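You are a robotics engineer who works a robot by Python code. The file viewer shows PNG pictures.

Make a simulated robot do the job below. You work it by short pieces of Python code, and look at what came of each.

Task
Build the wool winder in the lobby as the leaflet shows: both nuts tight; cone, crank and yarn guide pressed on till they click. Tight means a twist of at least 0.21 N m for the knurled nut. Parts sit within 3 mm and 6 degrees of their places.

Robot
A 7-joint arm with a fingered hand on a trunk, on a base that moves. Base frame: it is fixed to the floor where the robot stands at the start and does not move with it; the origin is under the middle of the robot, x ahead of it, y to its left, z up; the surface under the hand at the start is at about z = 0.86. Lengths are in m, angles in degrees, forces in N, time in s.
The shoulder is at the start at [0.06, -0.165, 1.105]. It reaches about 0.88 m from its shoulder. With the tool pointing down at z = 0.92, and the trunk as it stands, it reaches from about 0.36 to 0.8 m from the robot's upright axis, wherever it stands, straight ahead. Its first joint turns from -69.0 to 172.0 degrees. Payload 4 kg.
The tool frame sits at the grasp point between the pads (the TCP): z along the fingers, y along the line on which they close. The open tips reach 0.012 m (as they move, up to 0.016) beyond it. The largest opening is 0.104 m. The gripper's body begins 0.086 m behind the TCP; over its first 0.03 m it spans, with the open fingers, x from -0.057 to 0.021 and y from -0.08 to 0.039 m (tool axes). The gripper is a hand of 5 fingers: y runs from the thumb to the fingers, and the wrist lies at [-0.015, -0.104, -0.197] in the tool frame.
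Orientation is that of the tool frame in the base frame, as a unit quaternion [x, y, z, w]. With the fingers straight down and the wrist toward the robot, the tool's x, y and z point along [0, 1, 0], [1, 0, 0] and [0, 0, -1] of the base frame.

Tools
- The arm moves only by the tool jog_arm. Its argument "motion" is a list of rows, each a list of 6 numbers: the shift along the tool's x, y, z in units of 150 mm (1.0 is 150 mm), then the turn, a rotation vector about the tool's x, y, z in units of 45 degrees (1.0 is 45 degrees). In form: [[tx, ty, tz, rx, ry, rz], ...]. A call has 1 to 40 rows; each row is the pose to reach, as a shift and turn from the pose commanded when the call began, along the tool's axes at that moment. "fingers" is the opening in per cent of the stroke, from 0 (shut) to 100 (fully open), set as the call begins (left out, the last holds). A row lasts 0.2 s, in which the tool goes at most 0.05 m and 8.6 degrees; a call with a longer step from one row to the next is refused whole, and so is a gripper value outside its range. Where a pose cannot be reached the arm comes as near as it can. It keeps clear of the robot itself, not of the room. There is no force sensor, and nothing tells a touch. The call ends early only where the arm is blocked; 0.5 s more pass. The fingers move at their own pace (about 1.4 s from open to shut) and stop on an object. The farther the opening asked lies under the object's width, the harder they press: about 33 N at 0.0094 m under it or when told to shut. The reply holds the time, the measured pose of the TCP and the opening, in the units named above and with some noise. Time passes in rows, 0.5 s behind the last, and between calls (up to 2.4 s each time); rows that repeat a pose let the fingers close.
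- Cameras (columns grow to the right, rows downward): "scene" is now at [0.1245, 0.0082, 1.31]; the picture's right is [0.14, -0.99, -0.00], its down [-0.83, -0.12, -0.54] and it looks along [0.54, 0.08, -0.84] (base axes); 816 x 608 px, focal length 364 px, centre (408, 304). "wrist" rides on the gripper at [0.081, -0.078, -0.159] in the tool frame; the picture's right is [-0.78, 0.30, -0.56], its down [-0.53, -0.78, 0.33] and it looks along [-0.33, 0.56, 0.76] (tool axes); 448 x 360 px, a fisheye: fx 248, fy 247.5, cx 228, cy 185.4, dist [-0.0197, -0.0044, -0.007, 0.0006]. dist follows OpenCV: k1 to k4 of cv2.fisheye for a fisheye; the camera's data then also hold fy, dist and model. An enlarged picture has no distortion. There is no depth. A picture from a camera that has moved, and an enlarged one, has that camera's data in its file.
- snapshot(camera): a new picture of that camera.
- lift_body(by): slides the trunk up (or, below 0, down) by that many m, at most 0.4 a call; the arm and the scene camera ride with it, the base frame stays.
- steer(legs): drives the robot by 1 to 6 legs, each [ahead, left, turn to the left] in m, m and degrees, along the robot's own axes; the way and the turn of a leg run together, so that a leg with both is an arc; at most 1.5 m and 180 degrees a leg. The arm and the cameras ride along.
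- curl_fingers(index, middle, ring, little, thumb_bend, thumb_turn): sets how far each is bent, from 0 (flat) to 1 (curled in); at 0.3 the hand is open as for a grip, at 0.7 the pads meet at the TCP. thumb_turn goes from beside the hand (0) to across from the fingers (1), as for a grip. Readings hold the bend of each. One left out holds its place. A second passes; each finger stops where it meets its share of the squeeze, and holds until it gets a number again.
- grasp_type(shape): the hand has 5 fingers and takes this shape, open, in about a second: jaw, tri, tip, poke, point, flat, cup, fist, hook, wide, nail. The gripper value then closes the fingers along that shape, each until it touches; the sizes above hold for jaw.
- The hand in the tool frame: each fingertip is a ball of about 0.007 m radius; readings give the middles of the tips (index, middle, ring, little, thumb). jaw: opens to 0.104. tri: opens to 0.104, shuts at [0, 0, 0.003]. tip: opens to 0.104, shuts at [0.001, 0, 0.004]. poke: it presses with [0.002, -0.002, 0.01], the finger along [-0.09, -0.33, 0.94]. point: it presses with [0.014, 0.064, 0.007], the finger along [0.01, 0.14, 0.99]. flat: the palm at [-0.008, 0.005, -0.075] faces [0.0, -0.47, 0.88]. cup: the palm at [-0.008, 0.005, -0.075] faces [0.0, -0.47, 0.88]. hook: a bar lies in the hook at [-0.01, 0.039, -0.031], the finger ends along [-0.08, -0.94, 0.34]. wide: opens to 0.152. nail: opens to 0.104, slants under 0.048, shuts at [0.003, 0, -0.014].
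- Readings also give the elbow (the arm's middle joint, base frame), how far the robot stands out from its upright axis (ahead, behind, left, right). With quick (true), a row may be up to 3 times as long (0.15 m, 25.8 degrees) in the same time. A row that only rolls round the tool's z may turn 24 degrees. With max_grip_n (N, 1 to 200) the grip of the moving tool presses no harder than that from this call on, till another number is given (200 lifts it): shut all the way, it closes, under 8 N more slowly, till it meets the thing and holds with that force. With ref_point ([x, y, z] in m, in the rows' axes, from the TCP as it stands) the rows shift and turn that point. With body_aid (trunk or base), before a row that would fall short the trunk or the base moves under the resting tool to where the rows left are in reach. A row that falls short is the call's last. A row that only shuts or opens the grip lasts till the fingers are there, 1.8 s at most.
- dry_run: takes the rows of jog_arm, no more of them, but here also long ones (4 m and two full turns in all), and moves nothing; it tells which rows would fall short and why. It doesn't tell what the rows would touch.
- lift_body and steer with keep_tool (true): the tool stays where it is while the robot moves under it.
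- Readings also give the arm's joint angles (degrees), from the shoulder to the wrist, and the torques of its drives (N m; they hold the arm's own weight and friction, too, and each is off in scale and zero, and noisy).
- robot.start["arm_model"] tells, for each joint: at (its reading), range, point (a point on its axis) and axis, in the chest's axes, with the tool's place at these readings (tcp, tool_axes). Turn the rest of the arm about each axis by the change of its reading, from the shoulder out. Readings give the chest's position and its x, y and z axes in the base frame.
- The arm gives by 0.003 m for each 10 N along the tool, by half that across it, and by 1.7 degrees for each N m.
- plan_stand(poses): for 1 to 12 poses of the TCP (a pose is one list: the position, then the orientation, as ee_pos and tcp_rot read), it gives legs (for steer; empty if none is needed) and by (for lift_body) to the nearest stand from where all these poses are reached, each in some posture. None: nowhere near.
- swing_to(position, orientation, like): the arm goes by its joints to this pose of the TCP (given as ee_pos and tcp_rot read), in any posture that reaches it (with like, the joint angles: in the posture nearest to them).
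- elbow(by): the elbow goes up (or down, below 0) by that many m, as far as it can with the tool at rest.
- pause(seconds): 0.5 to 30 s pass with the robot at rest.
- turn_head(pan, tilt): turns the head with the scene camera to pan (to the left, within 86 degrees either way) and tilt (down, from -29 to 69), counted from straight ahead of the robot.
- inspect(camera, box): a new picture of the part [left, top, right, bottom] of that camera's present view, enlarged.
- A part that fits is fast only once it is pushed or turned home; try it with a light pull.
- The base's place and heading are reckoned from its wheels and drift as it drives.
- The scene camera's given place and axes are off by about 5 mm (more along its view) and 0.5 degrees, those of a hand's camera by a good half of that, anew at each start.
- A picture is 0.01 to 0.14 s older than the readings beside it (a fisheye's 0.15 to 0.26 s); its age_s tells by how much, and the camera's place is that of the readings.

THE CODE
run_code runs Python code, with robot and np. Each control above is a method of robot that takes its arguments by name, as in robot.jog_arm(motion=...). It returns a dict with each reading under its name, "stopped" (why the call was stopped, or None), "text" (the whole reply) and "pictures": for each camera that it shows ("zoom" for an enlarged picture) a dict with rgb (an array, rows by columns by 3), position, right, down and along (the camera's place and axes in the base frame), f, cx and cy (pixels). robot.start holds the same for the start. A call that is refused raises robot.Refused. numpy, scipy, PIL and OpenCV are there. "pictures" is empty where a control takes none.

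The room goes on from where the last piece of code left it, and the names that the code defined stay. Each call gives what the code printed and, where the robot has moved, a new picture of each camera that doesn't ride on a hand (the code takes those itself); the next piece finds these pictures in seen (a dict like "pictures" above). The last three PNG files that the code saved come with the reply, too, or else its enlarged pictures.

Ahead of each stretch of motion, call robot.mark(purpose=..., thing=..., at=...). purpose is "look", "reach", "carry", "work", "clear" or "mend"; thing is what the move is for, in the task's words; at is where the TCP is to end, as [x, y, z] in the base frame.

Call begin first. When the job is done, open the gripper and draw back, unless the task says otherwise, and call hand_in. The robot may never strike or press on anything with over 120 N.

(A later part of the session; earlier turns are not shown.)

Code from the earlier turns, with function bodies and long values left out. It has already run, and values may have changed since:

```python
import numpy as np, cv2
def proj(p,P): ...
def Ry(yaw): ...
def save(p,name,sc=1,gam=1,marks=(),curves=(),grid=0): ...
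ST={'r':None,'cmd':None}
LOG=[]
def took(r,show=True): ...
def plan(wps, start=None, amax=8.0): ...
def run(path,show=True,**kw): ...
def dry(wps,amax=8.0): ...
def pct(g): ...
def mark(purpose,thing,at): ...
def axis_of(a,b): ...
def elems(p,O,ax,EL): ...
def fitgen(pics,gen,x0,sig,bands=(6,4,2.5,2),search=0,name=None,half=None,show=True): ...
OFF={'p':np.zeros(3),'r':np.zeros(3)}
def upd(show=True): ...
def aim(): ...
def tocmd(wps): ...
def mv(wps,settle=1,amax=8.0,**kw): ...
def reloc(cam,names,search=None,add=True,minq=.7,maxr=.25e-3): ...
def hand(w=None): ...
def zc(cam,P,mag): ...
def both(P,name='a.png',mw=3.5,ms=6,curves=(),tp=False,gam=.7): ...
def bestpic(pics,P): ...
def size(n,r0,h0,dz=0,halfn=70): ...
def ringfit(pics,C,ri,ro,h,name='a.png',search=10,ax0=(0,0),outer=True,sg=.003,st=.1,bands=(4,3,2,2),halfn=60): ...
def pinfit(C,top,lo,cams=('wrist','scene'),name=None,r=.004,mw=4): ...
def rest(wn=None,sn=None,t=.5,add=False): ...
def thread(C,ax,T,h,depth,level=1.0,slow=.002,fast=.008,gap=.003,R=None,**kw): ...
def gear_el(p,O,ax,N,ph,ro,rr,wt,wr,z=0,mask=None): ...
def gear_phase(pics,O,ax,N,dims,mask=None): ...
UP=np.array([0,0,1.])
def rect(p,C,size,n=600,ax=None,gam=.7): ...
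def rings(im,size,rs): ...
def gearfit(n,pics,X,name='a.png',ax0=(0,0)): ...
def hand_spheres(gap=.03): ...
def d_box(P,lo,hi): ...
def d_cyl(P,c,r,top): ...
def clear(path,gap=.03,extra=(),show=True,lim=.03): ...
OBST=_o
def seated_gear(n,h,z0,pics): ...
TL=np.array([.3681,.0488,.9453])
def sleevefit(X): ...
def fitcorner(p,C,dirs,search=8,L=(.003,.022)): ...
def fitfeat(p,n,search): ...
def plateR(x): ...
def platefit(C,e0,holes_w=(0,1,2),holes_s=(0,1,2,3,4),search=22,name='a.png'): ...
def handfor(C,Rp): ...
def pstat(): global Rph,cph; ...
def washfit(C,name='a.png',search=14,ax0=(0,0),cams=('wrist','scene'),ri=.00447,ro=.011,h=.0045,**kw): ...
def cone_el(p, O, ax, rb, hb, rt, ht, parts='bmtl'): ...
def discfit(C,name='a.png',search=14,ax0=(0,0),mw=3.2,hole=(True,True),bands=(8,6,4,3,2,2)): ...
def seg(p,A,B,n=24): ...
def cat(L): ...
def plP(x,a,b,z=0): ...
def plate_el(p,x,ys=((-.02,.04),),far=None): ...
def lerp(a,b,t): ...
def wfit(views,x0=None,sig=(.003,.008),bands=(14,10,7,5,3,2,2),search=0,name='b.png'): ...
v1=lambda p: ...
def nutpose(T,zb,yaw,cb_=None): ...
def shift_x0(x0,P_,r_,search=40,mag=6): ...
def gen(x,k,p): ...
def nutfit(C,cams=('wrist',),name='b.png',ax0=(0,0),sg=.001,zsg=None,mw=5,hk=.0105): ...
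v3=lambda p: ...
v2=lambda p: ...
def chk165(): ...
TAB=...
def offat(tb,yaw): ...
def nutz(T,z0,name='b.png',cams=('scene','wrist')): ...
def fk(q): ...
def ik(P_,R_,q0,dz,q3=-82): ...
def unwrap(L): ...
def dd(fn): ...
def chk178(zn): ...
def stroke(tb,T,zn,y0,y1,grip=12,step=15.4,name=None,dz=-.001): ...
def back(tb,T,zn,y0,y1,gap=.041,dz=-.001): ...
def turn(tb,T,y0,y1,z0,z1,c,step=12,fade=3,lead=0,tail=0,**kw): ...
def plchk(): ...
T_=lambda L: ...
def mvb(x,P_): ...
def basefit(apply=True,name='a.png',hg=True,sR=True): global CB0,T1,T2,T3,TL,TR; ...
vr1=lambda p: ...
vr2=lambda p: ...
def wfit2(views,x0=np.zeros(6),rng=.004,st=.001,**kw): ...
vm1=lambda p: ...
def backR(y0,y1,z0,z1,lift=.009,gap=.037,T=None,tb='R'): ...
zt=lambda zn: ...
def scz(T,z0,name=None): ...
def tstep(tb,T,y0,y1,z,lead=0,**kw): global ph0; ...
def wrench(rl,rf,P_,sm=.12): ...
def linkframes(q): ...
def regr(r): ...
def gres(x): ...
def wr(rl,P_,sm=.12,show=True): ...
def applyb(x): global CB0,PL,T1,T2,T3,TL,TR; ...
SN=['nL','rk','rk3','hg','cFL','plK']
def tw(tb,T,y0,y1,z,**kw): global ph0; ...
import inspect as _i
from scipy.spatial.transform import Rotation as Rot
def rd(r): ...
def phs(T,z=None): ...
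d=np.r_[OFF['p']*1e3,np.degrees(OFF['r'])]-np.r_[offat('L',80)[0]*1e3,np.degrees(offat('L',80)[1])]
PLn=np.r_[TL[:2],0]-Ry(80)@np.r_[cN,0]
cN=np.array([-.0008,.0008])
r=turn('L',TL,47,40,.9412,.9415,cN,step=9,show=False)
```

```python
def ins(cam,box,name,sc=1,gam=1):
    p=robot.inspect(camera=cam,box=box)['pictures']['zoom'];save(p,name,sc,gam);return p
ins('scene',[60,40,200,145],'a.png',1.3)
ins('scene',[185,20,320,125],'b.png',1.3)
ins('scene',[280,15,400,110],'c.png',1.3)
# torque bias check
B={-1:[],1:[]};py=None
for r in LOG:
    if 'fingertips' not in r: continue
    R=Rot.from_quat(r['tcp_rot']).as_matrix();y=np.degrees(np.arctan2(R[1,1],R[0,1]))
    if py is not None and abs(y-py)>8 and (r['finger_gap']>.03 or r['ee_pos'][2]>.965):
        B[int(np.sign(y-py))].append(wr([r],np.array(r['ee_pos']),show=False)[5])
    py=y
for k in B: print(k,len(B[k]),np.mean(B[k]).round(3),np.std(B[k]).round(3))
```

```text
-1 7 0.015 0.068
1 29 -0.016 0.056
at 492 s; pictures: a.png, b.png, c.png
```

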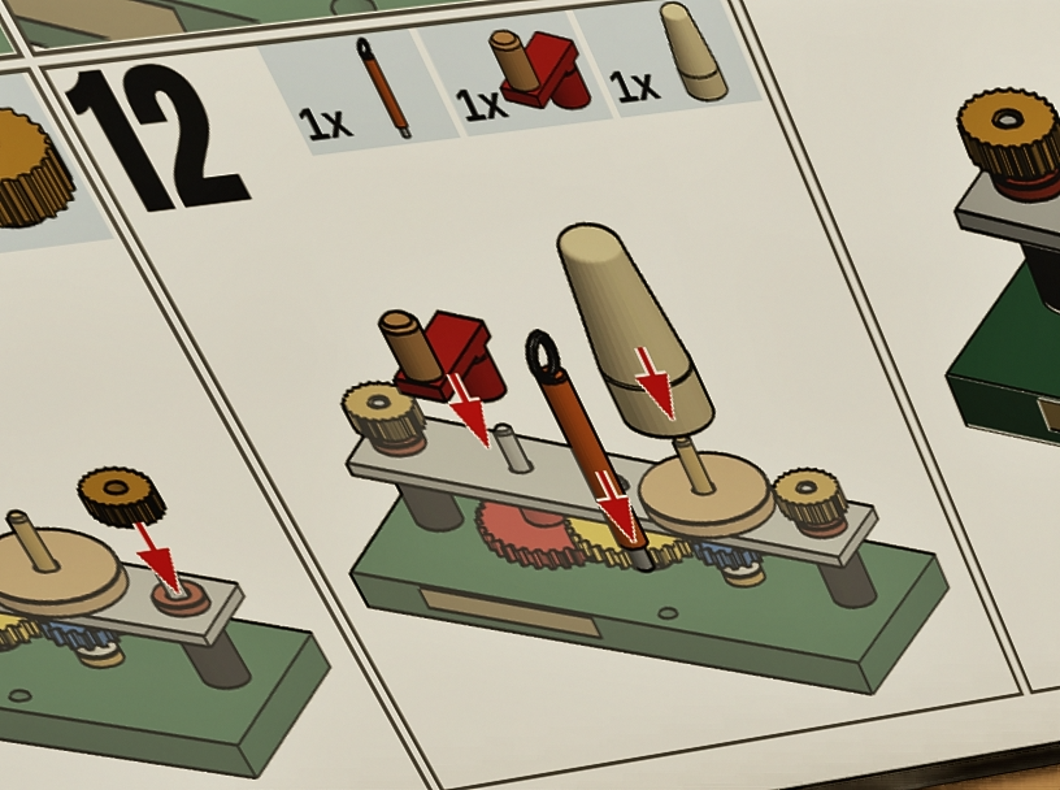

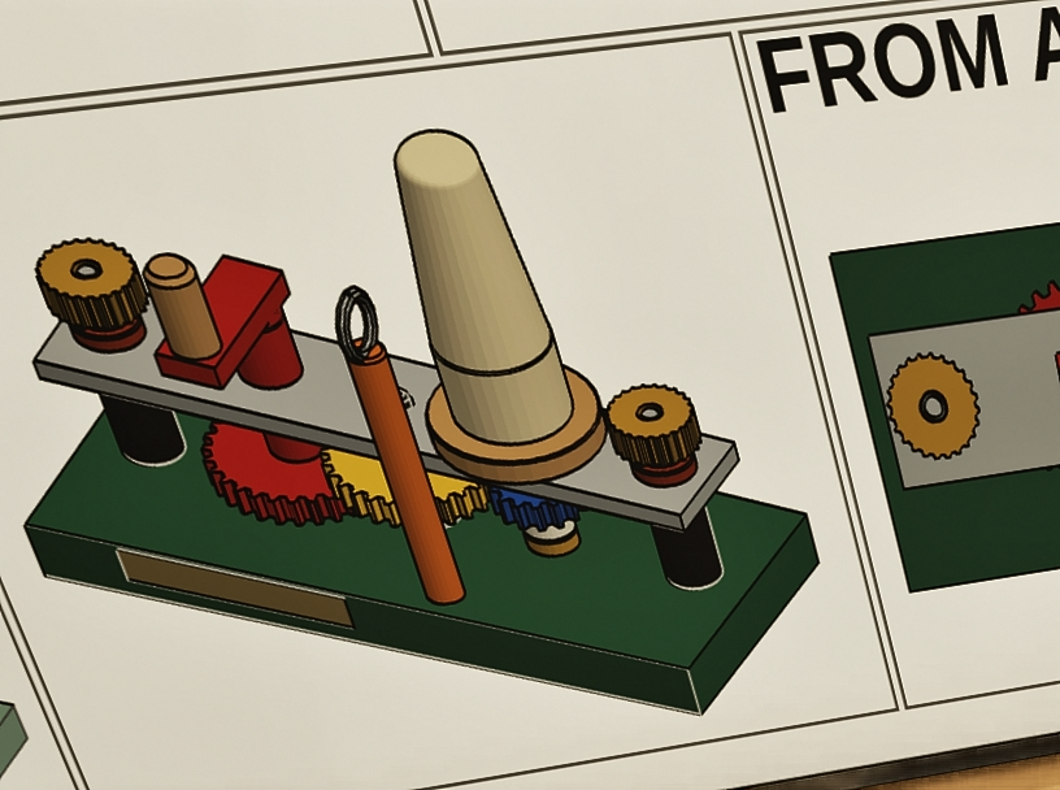

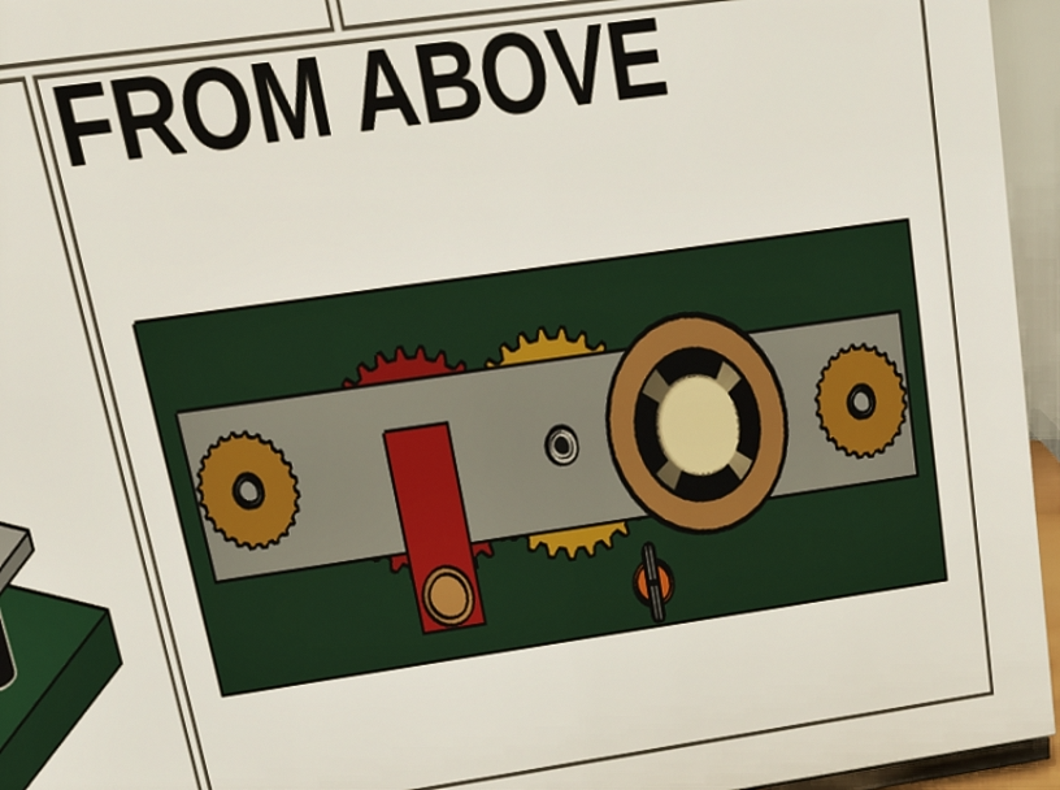

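```python
reloc('scene',SN,add=False)
G=np.array([.5049,.2883,.9687])
z=zc('scene',G-[0,0,.035],6)
gen=lambda x,k,p:elems(p,x[:3],axis_of(x[3],x[4]),[('l',.0065,-.08,-.004),('c',.0065,-.0857,0,70)])
xg,_=fitgen([z],gen,[*G,0,0],[.002,.002,.0002,.01,.01],name='a.png')
save(z,'b.png',1.3,.8)
print(OBST)
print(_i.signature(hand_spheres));S=hand_spheres(.04);print(np.round(S,3))
```

```text
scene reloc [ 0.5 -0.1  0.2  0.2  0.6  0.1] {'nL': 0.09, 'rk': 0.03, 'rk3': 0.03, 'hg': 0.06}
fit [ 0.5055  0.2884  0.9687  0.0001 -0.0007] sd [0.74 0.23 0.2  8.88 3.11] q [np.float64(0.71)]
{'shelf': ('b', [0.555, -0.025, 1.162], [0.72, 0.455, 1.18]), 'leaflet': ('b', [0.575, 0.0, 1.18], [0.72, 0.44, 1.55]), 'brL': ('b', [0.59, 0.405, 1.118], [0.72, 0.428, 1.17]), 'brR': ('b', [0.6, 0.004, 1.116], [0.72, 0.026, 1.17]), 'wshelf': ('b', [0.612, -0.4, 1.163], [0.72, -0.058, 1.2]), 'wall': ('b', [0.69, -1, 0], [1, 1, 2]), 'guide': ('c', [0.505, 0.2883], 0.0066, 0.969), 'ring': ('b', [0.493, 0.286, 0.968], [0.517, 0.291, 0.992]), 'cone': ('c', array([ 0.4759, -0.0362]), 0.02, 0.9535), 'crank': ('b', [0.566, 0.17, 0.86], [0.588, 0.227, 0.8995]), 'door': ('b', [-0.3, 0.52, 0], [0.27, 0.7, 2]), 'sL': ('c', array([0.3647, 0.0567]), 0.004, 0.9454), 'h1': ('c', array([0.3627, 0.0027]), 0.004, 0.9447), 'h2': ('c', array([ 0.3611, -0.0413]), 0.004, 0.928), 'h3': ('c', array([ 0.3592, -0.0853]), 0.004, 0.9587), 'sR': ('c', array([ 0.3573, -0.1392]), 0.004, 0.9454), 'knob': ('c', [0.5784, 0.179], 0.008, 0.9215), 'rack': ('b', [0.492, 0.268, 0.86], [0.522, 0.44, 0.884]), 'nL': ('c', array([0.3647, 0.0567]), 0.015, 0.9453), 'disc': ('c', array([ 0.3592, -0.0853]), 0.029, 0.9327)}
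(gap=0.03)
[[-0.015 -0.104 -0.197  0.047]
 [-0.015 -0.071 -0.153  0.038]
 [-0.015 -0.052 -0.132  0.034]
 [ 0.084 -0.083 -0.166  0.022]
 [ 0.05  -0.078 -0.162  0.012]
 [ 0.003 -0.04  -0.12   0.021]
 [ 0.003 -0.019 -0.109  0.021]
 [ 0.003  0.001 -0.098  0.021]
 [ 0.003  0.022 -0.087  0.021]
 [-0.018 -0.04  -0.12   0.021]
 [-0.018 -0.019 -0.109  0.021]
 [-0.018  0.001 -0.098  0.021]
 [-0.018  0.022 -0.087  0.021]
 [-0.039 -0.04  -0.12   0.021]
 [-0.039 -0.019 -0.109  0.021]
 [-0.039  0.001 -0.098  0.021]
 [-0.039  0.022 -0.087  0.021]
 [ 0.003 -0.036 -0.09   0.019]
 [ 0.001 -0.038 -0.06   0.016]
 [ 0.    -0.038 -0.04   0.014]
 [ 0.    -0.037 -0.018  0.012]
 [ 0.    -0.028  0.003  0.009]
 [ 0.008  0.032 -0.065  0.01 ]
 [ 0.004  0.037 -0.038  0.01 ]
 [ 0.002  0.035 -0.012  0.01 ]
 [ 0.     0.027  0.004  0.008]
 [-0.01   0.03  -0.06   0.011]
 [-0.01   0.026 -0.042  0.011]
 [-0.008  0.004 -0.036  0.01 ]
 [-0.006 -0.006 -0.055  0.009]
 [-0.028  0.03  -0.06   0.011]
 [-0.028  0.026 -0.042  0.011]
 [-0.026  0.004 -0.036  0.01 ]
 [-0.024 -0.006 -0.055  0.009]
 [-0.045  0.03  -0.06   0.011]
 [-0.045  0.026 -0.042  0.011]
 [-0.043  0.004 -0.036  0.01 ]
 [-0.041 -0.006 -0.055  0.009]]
at 492 s; pictures: a.png, b.png
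```

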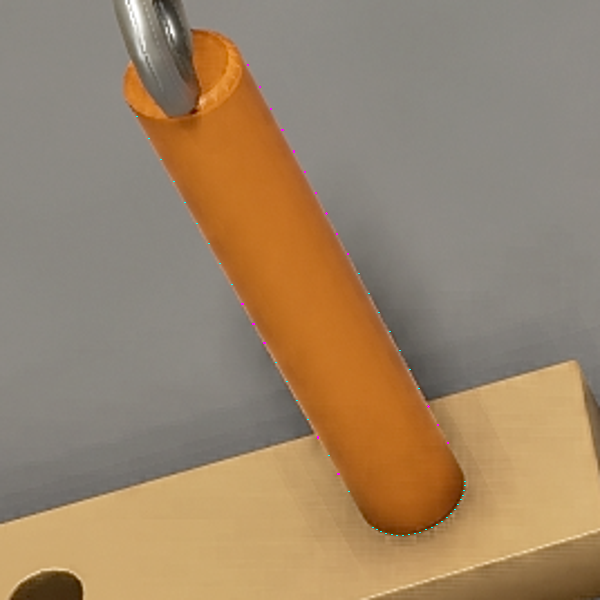

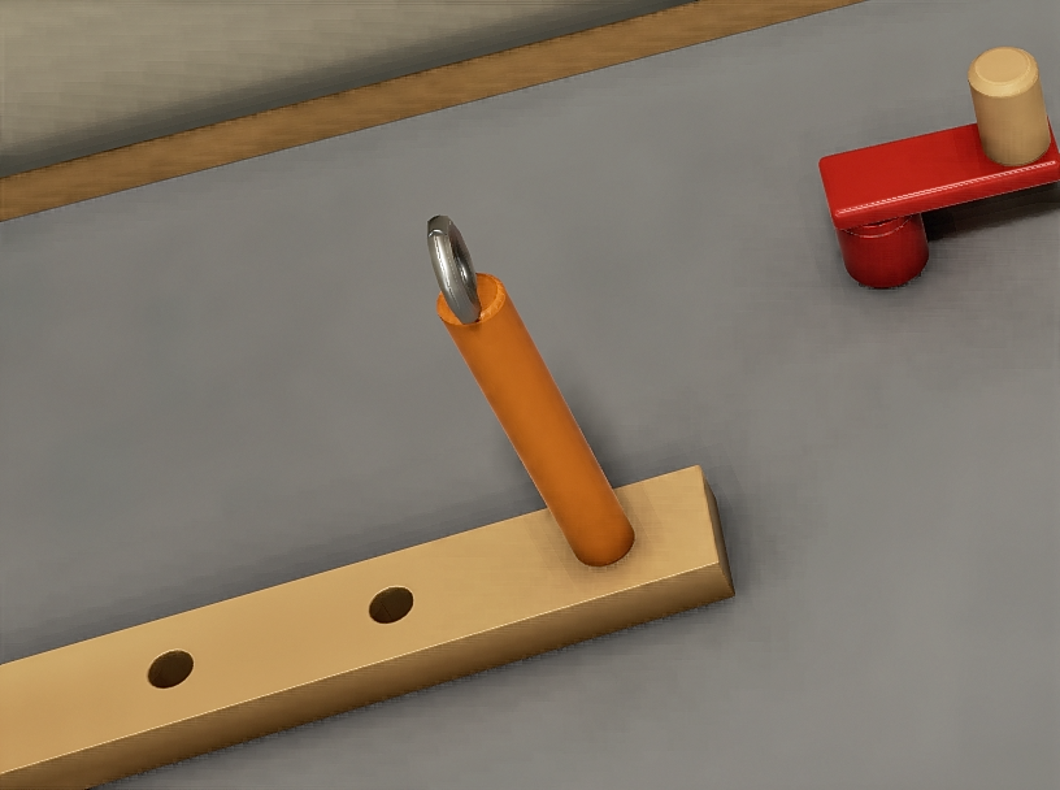

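```python
G=np.array([.5052,.2884,.9687])
W=[(np.r_[TL[:2]+[-.001,0],.955],42,.008),(np.r_[TL[:2]+[.004,.008],.985],46,.02),(np.r_[G[:2]+[-.03,-.045],1.025],58,.045),(np.r_[G[:2],1.025],60,.025)]
dry(tocmd(W));clear(plan(W),.04);clear(plan(W)[-1:],.104)
W2=[(np.r_[G[:2],.966],60,.01)];clear(plan(W2,start=(np.r_[G[:2],1.025],Ry(60))),.036)
```

```text
every row is in reach
fingertips at the last pose, as now bent (base frame): [[0.504, 0.305, 1.021], [0.52, 0.3, 1.021], [0.523, 0.272, 1.09], [0.533, 0.265, 1.096], [0.49, 0.279, 1.023]]
clearance mm (row, sphere): {'shelf': (17, 10, 14), 'ring': (21, 9, 25), 'sL': (15, 0, 25), 'h1': (29, 0, 21), 'nL': (4, 0, 25)} of 11
clearance mm (row, sphere): {'shelf': (17, 0, 14)} of 1
clearance mm (row, sphere): {'shelf': (24, 0, 13), 'guide': (10, 5, 21), 'ring': (0, 5, 28)} of 6
at 492 s; pictures: scene
```

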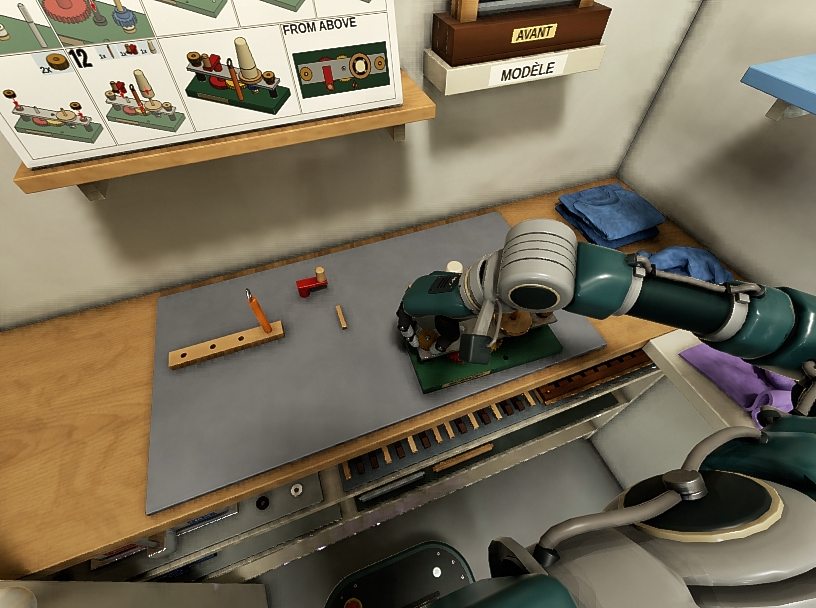

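```python
YG=57
W=[(np.r_[TL[:2]+[-.001,0],.955],42,.008),(np.r_[TL[:2]+[.004,.008],.985],46,.02),(np.r_[G[:2]+[-.03,-.045],1.021],55,.045),(np.r_[G[:2],1.021],YG,.025)]
mark('reach','yarn guide',np.r_[G[:2],1.021])
r=run([ST['cmd']]+plan(tocmd(W)),fingers=pct(.038),max_grip_n=10)
took(robot.grasp_type(shape='tip'),False)
print(reloc('wrist',['rk','rk2','rk3'],add=False) and '');reloc('scene',SN,add=False);upd()
phs(TL,.945)
zw=zc('wrist',G-[0,0,.02],2.5);zs=zc('scene',G-[0,0,.02],5)
save(zw,'a.png',2,.8);save(zs,'c.png',1,.8)
```

```text
t 496.6 pos [0.5034, 0.2889, 1.0219] yaw 56.9 tilt 0.41 gap 0.0393 stop None 
   q [64.5, 21.1, -52.0, 102.9, 63.2, -84.8, 9.7] elbow [0.3362, -0.0558, 1.0631] chest [-0.0175, 0.2146, 1.1894]
wrist reloc [-0.3  0.2 -0.2 -0.4 -0.4 -0. ] {'rk': 0.04, 'rk2': 0.02, 'rk3': 0.02}

scene reloc [ 0.1 -0.1  0.4  0.1  0.6  0.1] {'nL': 0.08, 'rk': 0.05, 'rk3': 0.04, 'hg': 0.08, 'plK': 0.02}
hand [0.5037 0.289  1.0213] yaw 56.87 down [-0.12 -0.17] off [-1.1 -1.2 -0.3] [-0.17 -0.05 -0.13]
   phase 1.6 z 0.94478 [-0. -0.]
at 498 s; pictures: scene, b.png, a.png, c.png
```

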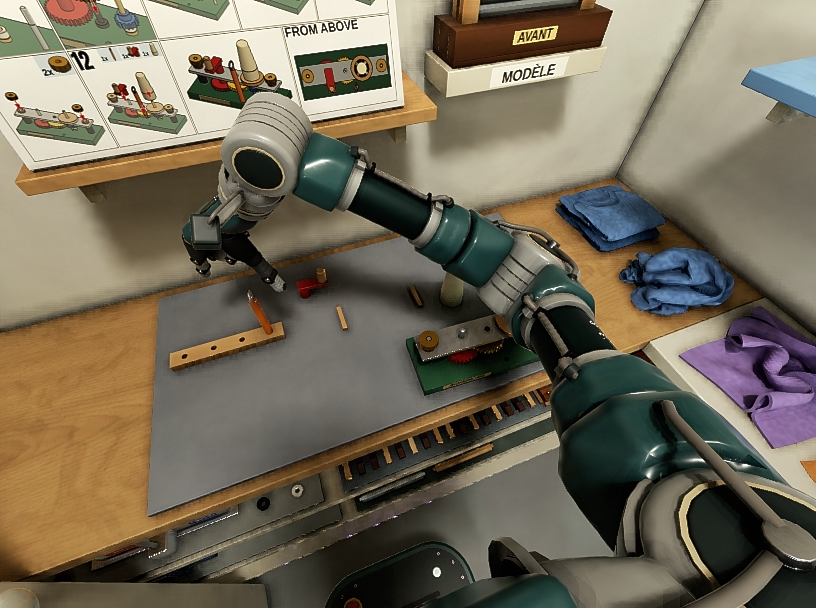

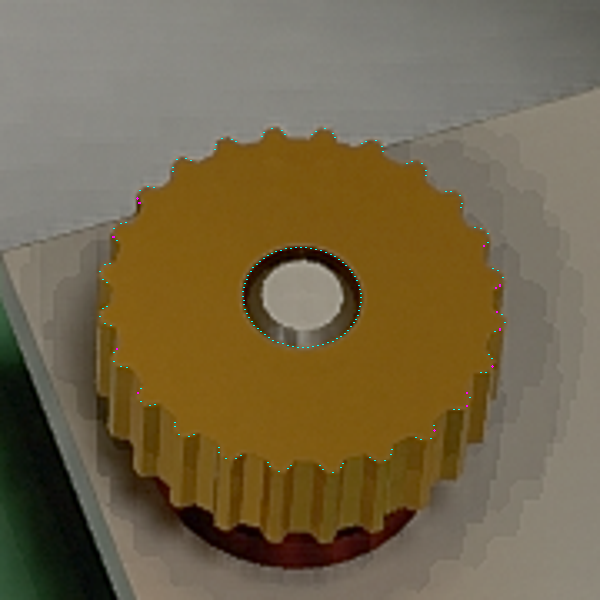

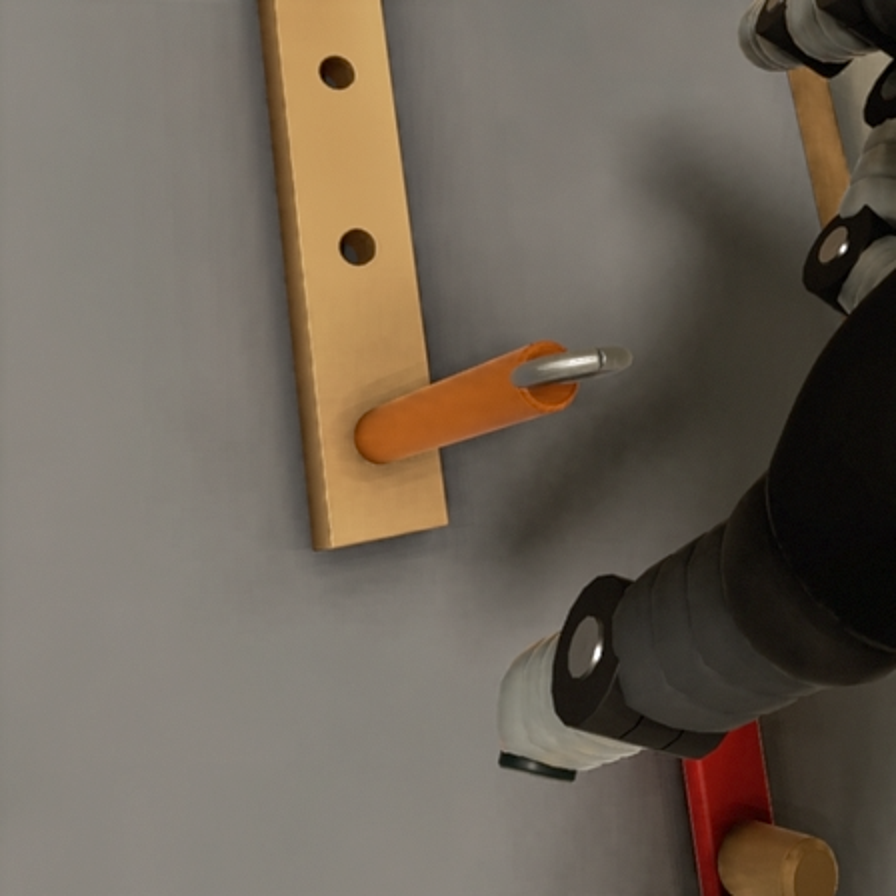

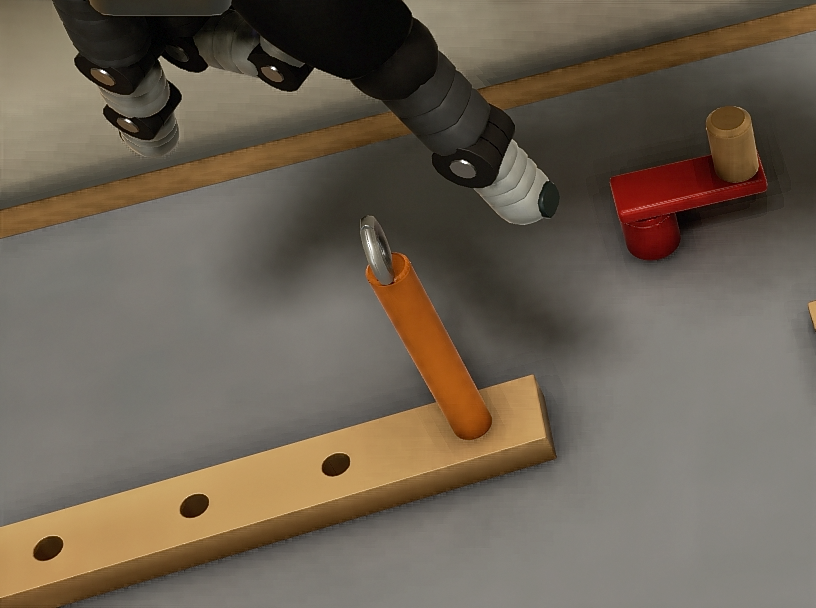

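```python
def torus_el(p,C,ax,az,Rm,rw,lo=-35,hi=215):
    # ring in the plane spanned by ax and the horizontal direction az; silhouette points of the wire
    e=np.array([np.cos(az),np.sin(az),0]);e=e-ax*(e@ax);e/=np.linalg.norm(e)
    th=np.radians(np.linspace(lo,hi,40));c=C+Rm*(np.outer(np.cos(th),e)+np.outer(np.sin(th),ax));t=-np.outer(np.sin(th),e)+np.outer(np.cos(th),ax)
    v=c-p['position'];v/=np.linalg.norm(v,axis=1)[:,None];n=np.cross(t,v);ok=np.linalg.norm(n,axis=1)>.45;n/=np.linalg.norm(n,axis=1)[:,None]
    UV=[];N=[]
    for s in(1,-1):
        a=proj(p,c+s*rw*n);b=proj(p,c+s*(rw+1e-4)*n);d=b-a;d/=np.linalg.norm(d,axis=1)[:,None];UV.append(a);N.append(d*ok[:,None]+0*d)
    return np.concatenate(UV),np.concatenate(N)
pw=zc('wrist',G-[0,0,.025],3.5);ps=zc('scene',G-[0,0,.03],6)
def gen(x,k,p): return elems(p,x[:3],axis_of(x[3],x[4]),[('l',x[5],-.08,-.004),('c',x[5]-.0003,-.0857+x[6],0,70),('c',x[5]-.0002,-.0003,90,35),('c',x[5]-.0002,-.0003,-90,35)])
xg,_=fitgen([pw,ps],gen,[*G,0,0,.0065,0],[.002,.002,.001,.01,.01,.0003,.001],name='a.png')
axg=axis_of(xg[3],xg[4])
def ringc(x,ax,az,Rm,h): 
    e=np.array([np.cos(az),np.sin(az),0]);th=np.linspace(0,2*np.pi,60);return x+ax*h+Rm*(np.outer(np.cos(th),e)+np.outer(np.sin(th),ax))
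for az in(0,):
    cur=[ringc(xg[:3],axg,np.radians(-1),.009,.0115)]
    both(xg[:3]+[0,0,.01],'b.png',6,6,cur)
```

```text
fit [ 0.5048  0.2882  0.9688 -0.0045 -0.0021  0.0065 -0.    ] sd [0.33 0.08 0.42 4.   1.24 0.03 0.46] q [np.float64(0.94), np.float64(0.82)]
at 498 s; pictures: a.png, b.png
```

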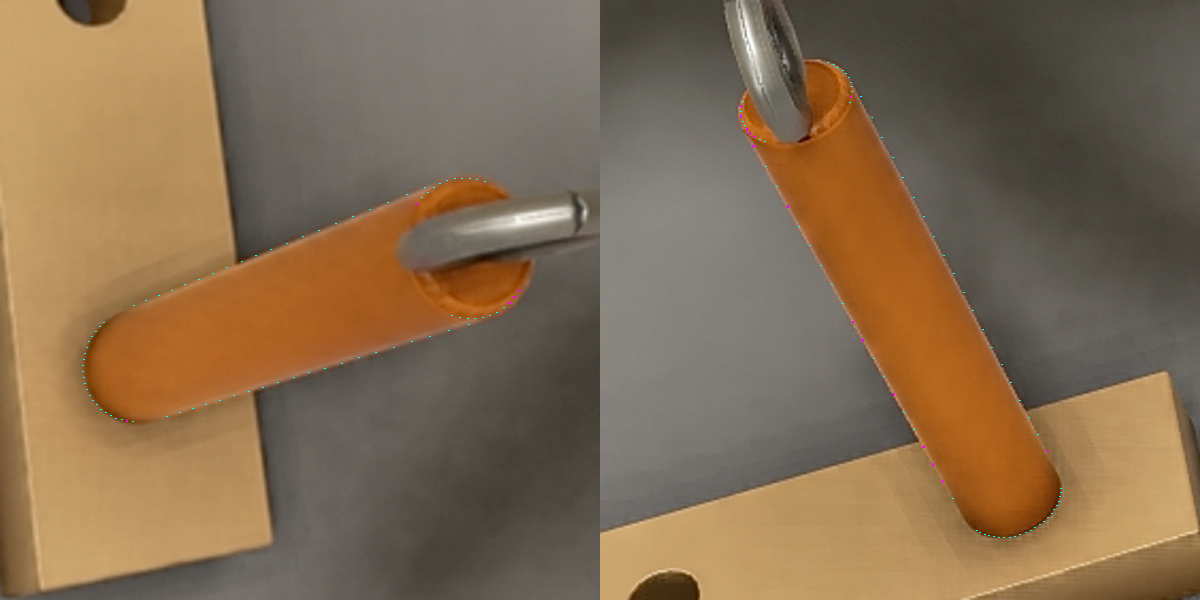

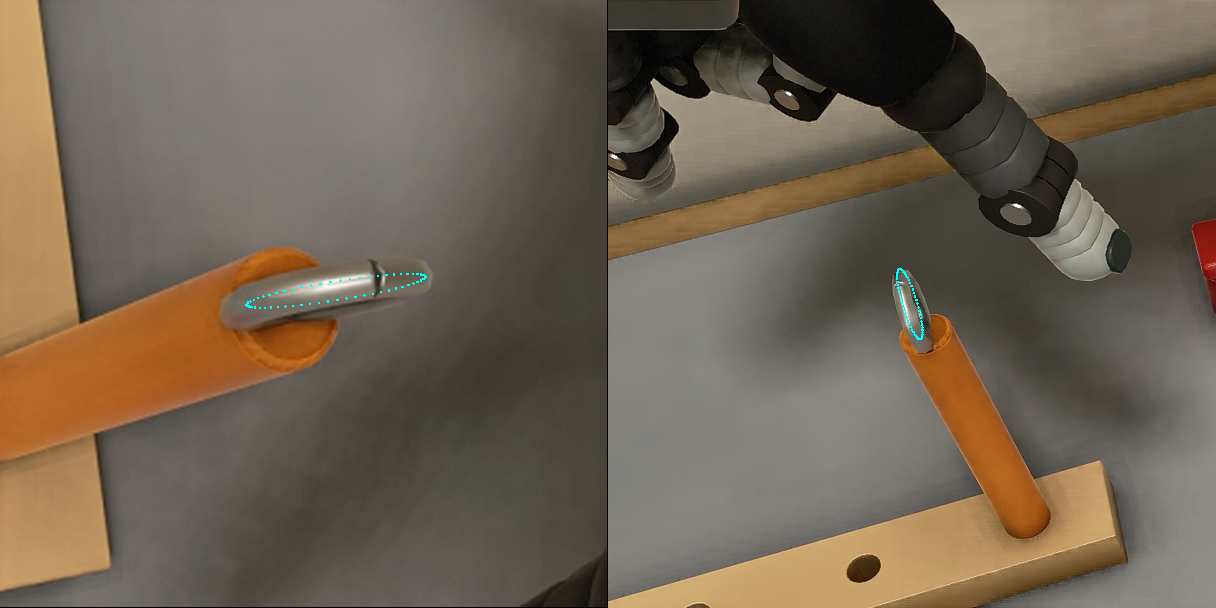

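```python
def ring_el(p,C,ax,az,Rm,rw,n=48):
    e=np.array([np.cos(az),np.sin(az),0]);e=e-ax*(e@ax);e/=np.linalg.norm(e)
    th=np.linspace(0,2*np.pi,400,endpoint=False);c=C+Rm*(np.outer(np.cos(th),e)+np.outer(np.sin(th),ax));uv=proj(p,c)
    t=np.roll(uv,-1,0)-np.roll(uv,1,0);N=np.c_[t[:,1],-t[:,0]];N/=np.linalg.norm(N,axis=1)[:,None]
    if ((uv-uv.mean(0))*N).sum()<0: N=-N
    E=uv+N*(rw*p['f']/((c-p['position'])@p['along']))[:,None]
    s=np.r_[0,np.cumsum(np.linalg.norm(np.diff(E,axis=0),axis=1))];u=np.linspace(0,s[-1],n,endpoint=False)
    E2=np.c_[np.interp(u,s,E[:,0]),np.interp(u,s,E[:,1])];N2=np.c_[np.interp(u,s,N[:,0]),np.interp(u,s,N[:,1])]
    return E2,N2/np.linalg.norm(N2,axis=1)[:,None]
pw=zc('wrist',xg[:3]+[0,0,.009],6);ps=zc('scene',xg[:3]+[0,0,.009],6)
def gen(x,k,p): return ring_el(p,xg[:3]+axg*x[0],axg,x[1],x[2],x[3])
xr,_=fitgen([pw,ps],gen,[.009,0,.009,.002],[.002,.1,.001,.0005],bands=(8,6,4,3,2),name='a.png');print(np.degrees(xr[1]))
```

```text
fit [0.0094 0.0194 0.0093 0.0017] sd [0.11 6.21 0.1  0.05] q [np.float64(0.46), np.float64(0.25)]
1.1138310742047983
at 498 s; pictures: a.png
```

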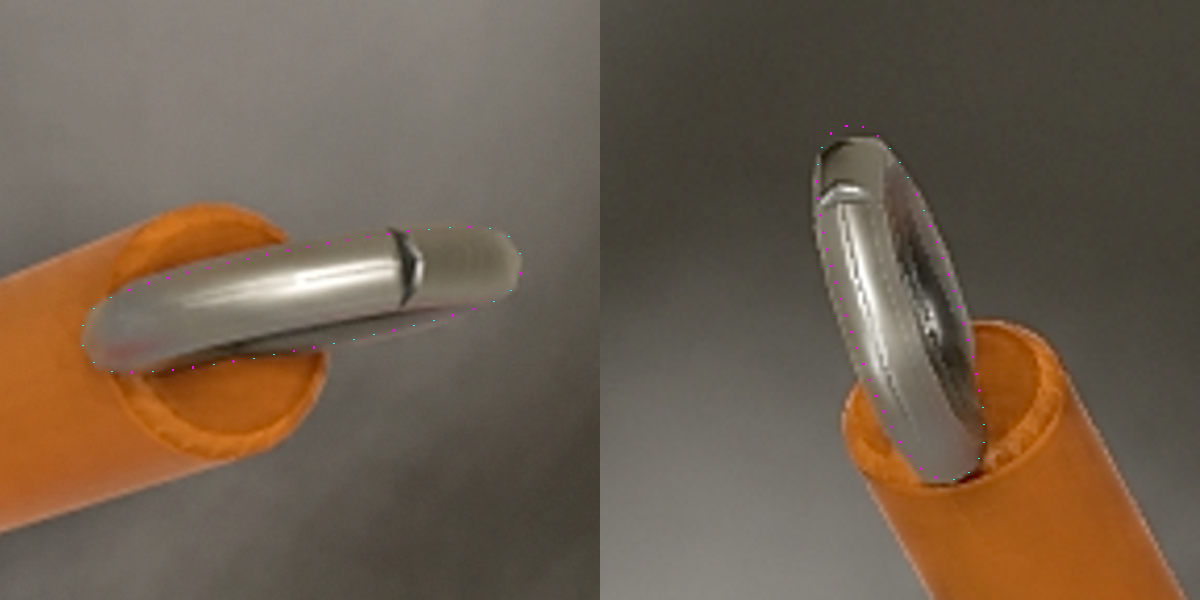

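```python
G=xg[:3].copy();RG=(.0092,.009,.0019)
cG=np.array([.0006,0,0]);PG=G-[0,0,.004]-Ry(YG)@cG
mark('reach','yarn guide',PG)
r=mv([(PG+[0,0,.012],YG,.014),(PG,YG,.006)],settle=1,fingers=pct(.028))
print([r['fingertips'][i] for i in(0,1,4)])
reloc('wrist',['rk','rk2','rk3'],add=False);reloc('scene',SN,add=False);upd()
p_,R_=hand();print('rod top in hand',(R_.T@(G-p_)).round(4))
both(G,'a.png',3.5,6)
```

```text
t 499.5 pos [0.5041, 0.2875, 0.9648] yaw 57.0 tilt 0.49 gap 0.0275 stop None 
   q [58.3, 22.7, -54.2, 103.0, 59.0, -78.8, 7.5] elbow [0.3185, -0.0637, 1.0332] chest [-0.0175, 0.2146, 1.1894]
[[0.0014, 0.0147, 0.0035], [-0.0094, -0.0039, -0.0494], [0.0007, -0.0206, 0.0023]]
wrist reloc [ 0.1  0.5 -0.  -0.7  0.1 -0. ] {'rk': 0.02, 'rk2': 0.01, 'rk3': 0.01}
scene reloc [ 0.1 -0.1  0.4  0.1  0.5  0.1] {'nL': 0.08, 'rk': 0.05, 'rk3': 0.03, 'hg': 0.07, 'plK': 0.0}
hand [0.5048 0.2881 0.9649] yaw 56.89 down [0.03 0.33] off [-1.6 -0.9 -0.1] [ 0.16 -0.07 -0.24]
rod top in hand [ 0.      0.0001 -0.0038]
at 499 s; pictures: scene, a.png
```

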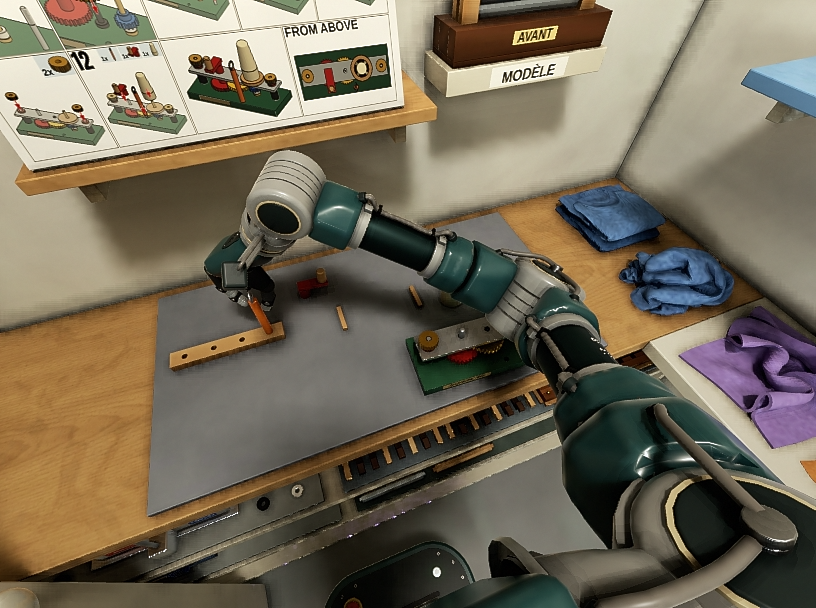

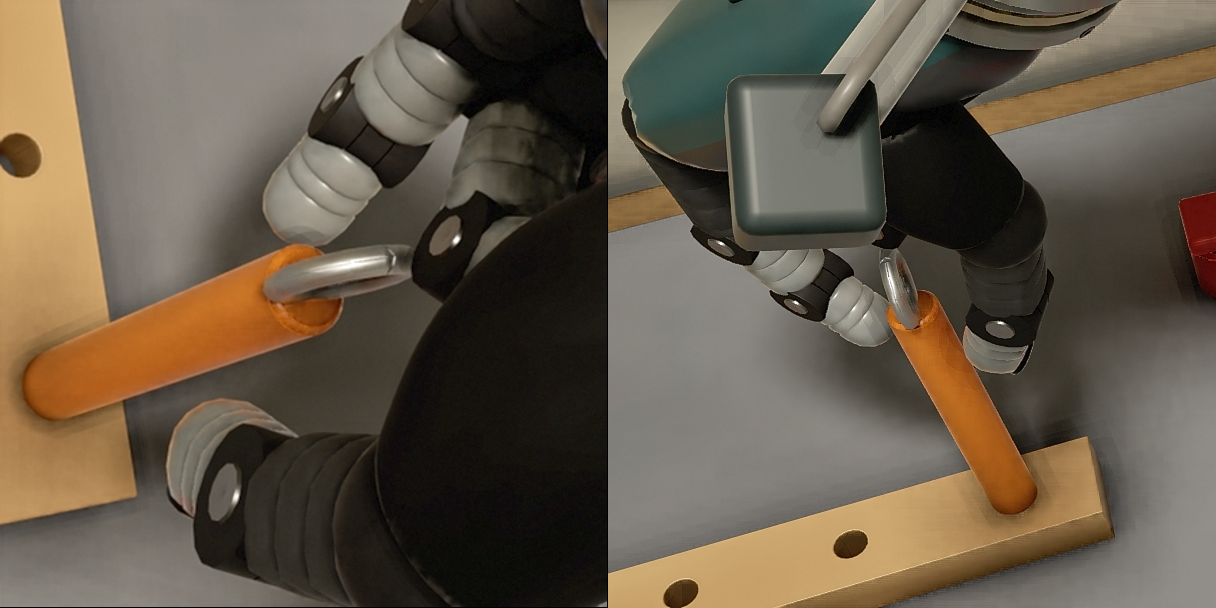

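```python
for r in LOG:
    if r.get('shape')=='tip' and r['finger_gap']<.05:
        ft=np.array(r['fingertips'])*1e3
        print(r['t'],r['finger_gap'],ft[0].round(1),ft[4].round(1),'mid',((ft[0]+ft[4])/2).round(1))
```

```text
35.0 0.0227 [ 0.2 19.6  4. ] [ -0.7 -21.2   3. ] mid [-0.2 -0.8  3.5]
35.9 0.0227 [ 0.2 19.6  4. ] [ -0.7 -21.2   3. ] mid [-0.2 -0.8  3.5]
37.4 0.0 [1.7 8.8 4.3] [ 0.3 -7.8  2.8] mid [1.  0.5 3.6]
38.8 0.0 [0.4 8.2 5.6] [ 0.1 -9.4  3.2] mid [ 0.2 -0.6  4.4]
42.3 0.0 [0.8 8.9 5. ] [ 0.9 -8.3  3.7] mid [0.8 0.3 4.4]
44.3 0.0 [0.6 8.7 5.4] [-0.3 -9.   3.4] mid [ 0.2 -0.2  4.4]
46.0 0.0262 [-0.4 20.2  4.4] [  0.1 -20.6   2.7] mid [-0.2 -0.2  3.6]
49.8 0.0261 [-0.4 20.2  4.4] [  0.1 -20.6   2.7] mid [-0.2 -0.2  3.6]
50.8 0.0261 [-0.4 20.2  4.4] [  0.1 -20.6   2.7] mid [-0.2 -0.2  3.6]
52.5 0.0054 [0.8 8.7 3.7] [-0.4 -9.   2.5] mid [ 0.2 -0.2  3.1]
57.3 0.0054 [0.8 8.7 3.7] [-0.4 -9.   2.5] mid [ 0.2 -0.2  3.1]
59.3 0.0054 [0.8 8.7 3.7] [-0.4 -9.   2.5] mid [ 0.2 -0.2  3.1]
60.0 0.0056 [0.8 8.7 3.7] [-0.5 -9.3  2.7] mid [ 0.2 -0.3  3.2]
61.7 0.032 [ 0.4 22.8  3.8] [  0.5 -23.5   3.6] mid [ 0.4 -0.3  3.7]
64.0 0.032 [ 0.4 22.8  3.8] [  0.5 -23.5   3.6] mid [ 0.4 -0.3  3.7]
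65.3 0.032 [ 0.4 22.8  3.8] [  0.5 -23.5   3.6] mid [ 0.4 -0.3  3.7]
66.7 0.032 [ 0.4 22.8  3.8] [  0.5 -23.5   3.6] mid [ 0.4 -0.3  3.7]
67.8 0.0327 [ 0.7 22.   4.5] [  0.5 -23.5   3.6] mid [ 0.6 -0.8  4. ]
68.5 0.0191 [-0.1 19.3  4.8] [  0.  -22.4   3.6] mid [-0.  -1.5  4.2]
69.6 0.0107 [ 1.1 14.5  5.3] [ -0.4 -13.6   3.1] mid [0.4 0.5 4.2]
72.1 0.0106 [-0.6 14.3  5.2] [ -0.4 -13.6   3.1] mid [-0.5  0.4  4.2]
72.6 0.0106 [-0.6 14.3  5.2] [ -0.4 -13.6   3.1] mid [-0.5  0.4  4.2]
74.8 0.0104 [ 0.3 13.3  3.5] [ -0.3 -13.7   3.2] mid [ 0.  -0.2  3.4]
76.5 0.0303 [ 0.2 22.8  4.4] [ -0.9 -22.4   2.7] mid [-0.4  0.2  3.6]
79.3 0.0303 [ 0.2 22.8  4.4] [ -0.7 -23.7   3.7] mid [-0.2 -0.4  4.1]
79.8 0.0303 [ 0.2 22.8  4.4] [ -0.7 -23.7   3.7] mid [-0.2 -0.4  4.1]
80.8 0.0303 [ 0.2 22.8  4.4] [ -0.7 -23.7   3.7] mid [-0.2 -0.4  4.1]
82.3 0.0134 [ 1.2 13.5  3.6] [ -0.4 -13.2   2.7] mid [0.4 0.2 3.2]
85.3 0.0115 [ 1.2 13.5  3.6] [  0.2 -14.3   3.2] mid [ 0.7 -0.4  3.4]
85.8 0.0115 [ 1.2 13.5  3.6] [  0.2 -14.3   3.2] mid [ 0.7 -0.4  3.4]
88.7 0.0105 [ 1.2 13.5  3.6] [  1.6 -14.5   2.7] mid [ 1.4 -0.5  3.2]
89.2 0.0105 [ 1.2 13.5  3.6] [  1.6 -14.5   2.7] mid [ 1.4 -0.5  3.2]
90.7 0.0331 [-0.3 23.1  4.5] [ -0.5 -23.    3.4] mid [-0.4  0.   4. ]
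94.5 0.0331 [ 0.8 23.5  4.5] [ -0.5 -23.    3.4] mid [0.2 0.2 4. ]
95.0 0.0331 [ 0.8 23.5  4.5] [ -0.5 -23.    3.4] mid [0.2 0.2 4. ]
96.0 0.0331 [ 0.8 23.5  4.5] [ -0.5 -23.    3.4] mid [0.2 0.2 4. ]
97.7 0.0119 [ 0.8 12.3  3.9] [  0.  -14.5   2.8] mid [ 0.4 -1.1  3.4]
98.7 0.0133 [ 0.8 12.3  3.9] [  0.7 -14.8   2.5] mid [ 0.8 -1.2  3.2]
103.0 0.0133 [ 0.8 12.3  3.9] [  1.5 -14.    1.9] mid [ 1.2 -0.8  2.9]
103.5 0.0133 [ 0.8 12.3  3.9] [  1.5 -14.    1.9] mid [ 1.2 -0.8  2.9]
106.6 0.0133 [ 0.8 12.3  3.9] [  1.5 -14.    1.9] mid [ 1.2 -0.8  2.9]
107.1 0.0133 [ 0.8 12.3  3.9] [  1.5 -14.    1.9] mid [ 1.2 -0.8  2.9]
108.6 0.0305 [ 0.2 21.3  3.3] [ -0.1 -23.1   3.3] mid [ 0.  -0.9  3.3]
111.0 0.0305 [ 0.2 21.3  3.3] [ -0.1 -23.1   3.3] mid [ 0.  -0.9  3.3]
111.5 0.0305 [ 0.2 21.3  3.3] [ -0.1 -23.1   3.3] mid [ 0.  -0.9  3.3]
112.5 0.0305 [ 0.2 21.3  3.3] [ -0.1 -23.1   3.3] mid [ 0.  -0.9  3.3]
114.0 0.0106 [ 1.6 11.3  4.3] [ -0.3 -16.    3.3] mid [ 0.6 -2.4  3.8]
115.3 0.0 [2.2 5.  3.5] [ 0.1 -8.4  4.6] mid [ 1.2 -1.7  4. ]
115.8 0.0 [5.3 2.  4.2] [-0.3 -6.9  2.4] mid [ 2.5 -2.4  3.3]
239.4 0.0479 [ 1.3 26.9  3.6] [ -0.4 -36.3   3.1] mid [ 0.4 -4.7  3.4]
239.9 0.0479 [ 1.3 26.9  3.6] [ -0.4 -36.3   3.1] mid [ 0.4 -4.7  3.4]
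245.1 0.0472 [-0.2 26.4  4.5] [ -0.4 -36.3   3.1] mid [-0.3 -4.9  3.8]
245.6 0.0472 [-0.2 26.4  4.5] [ -0.4 -36.3   3.1] mid [-0.3 -4.9  3.8]
247.8 0.0471 [-0.2 26.4  4.5] [ -0.4 -36.3   3.1] mid [-0.3 -4.9  3.8]
248.3 0.0471 [-0.2 26.4  4.5] [ -0.4 -36.3   3.1] mid [-0.3 -4.9  3.8]
499.5 0.0275 [ 1.4 14.7  3.5] [  0.7 -20.6   2.3] mid [ 1.  -3.   2.9]
at 499 s; pictures: none, as the robot has not moved
```

```python
def ballc(p,C,r):
    v=C-p['position'];v/=np.linalg.norm(v);a=np.cross(v,UP);a/=np.linalg.norm(a);b=np.cross(v,a);th=np.linspace(0,2*np.pi,40);return C+r*(np.outer(np.cos(th),a)+np.outer(np.sin(th),b))
p_,R_=hand();ft=np.array(ST['r']['fingertips'])
for cam,nm,m in(('wrist','a.png',4),('scene','b.png',6)):
    z=zc(cam,G-[0,0,.004],m)
    save(z,nm,2 if cam=='wrist' else 1.5,.7,curves=[ballc(z,p_+R_@ft[0],.007),ballc(z,p_+R_@ft[4],.007),ballc(z,p_+R_@np.array([.0005,.0206,.004]),.007)])
print(ST['r']['bend'],ft)
```

```text
[0.65, 0.94, 0.96, 0.97, 0.58, 1.0] [[ 0.0014  0.0147  0.0035]
 [-0.0094 -0.0039 -0.0494]
 [-0.0251 -0.0059 -0.0568]
 [-0.0358 -0.0082 -0.0628]
 [ 0.0007 -0.0206  0.0023]]
at 499 s; pictures: a.png, b.png
```

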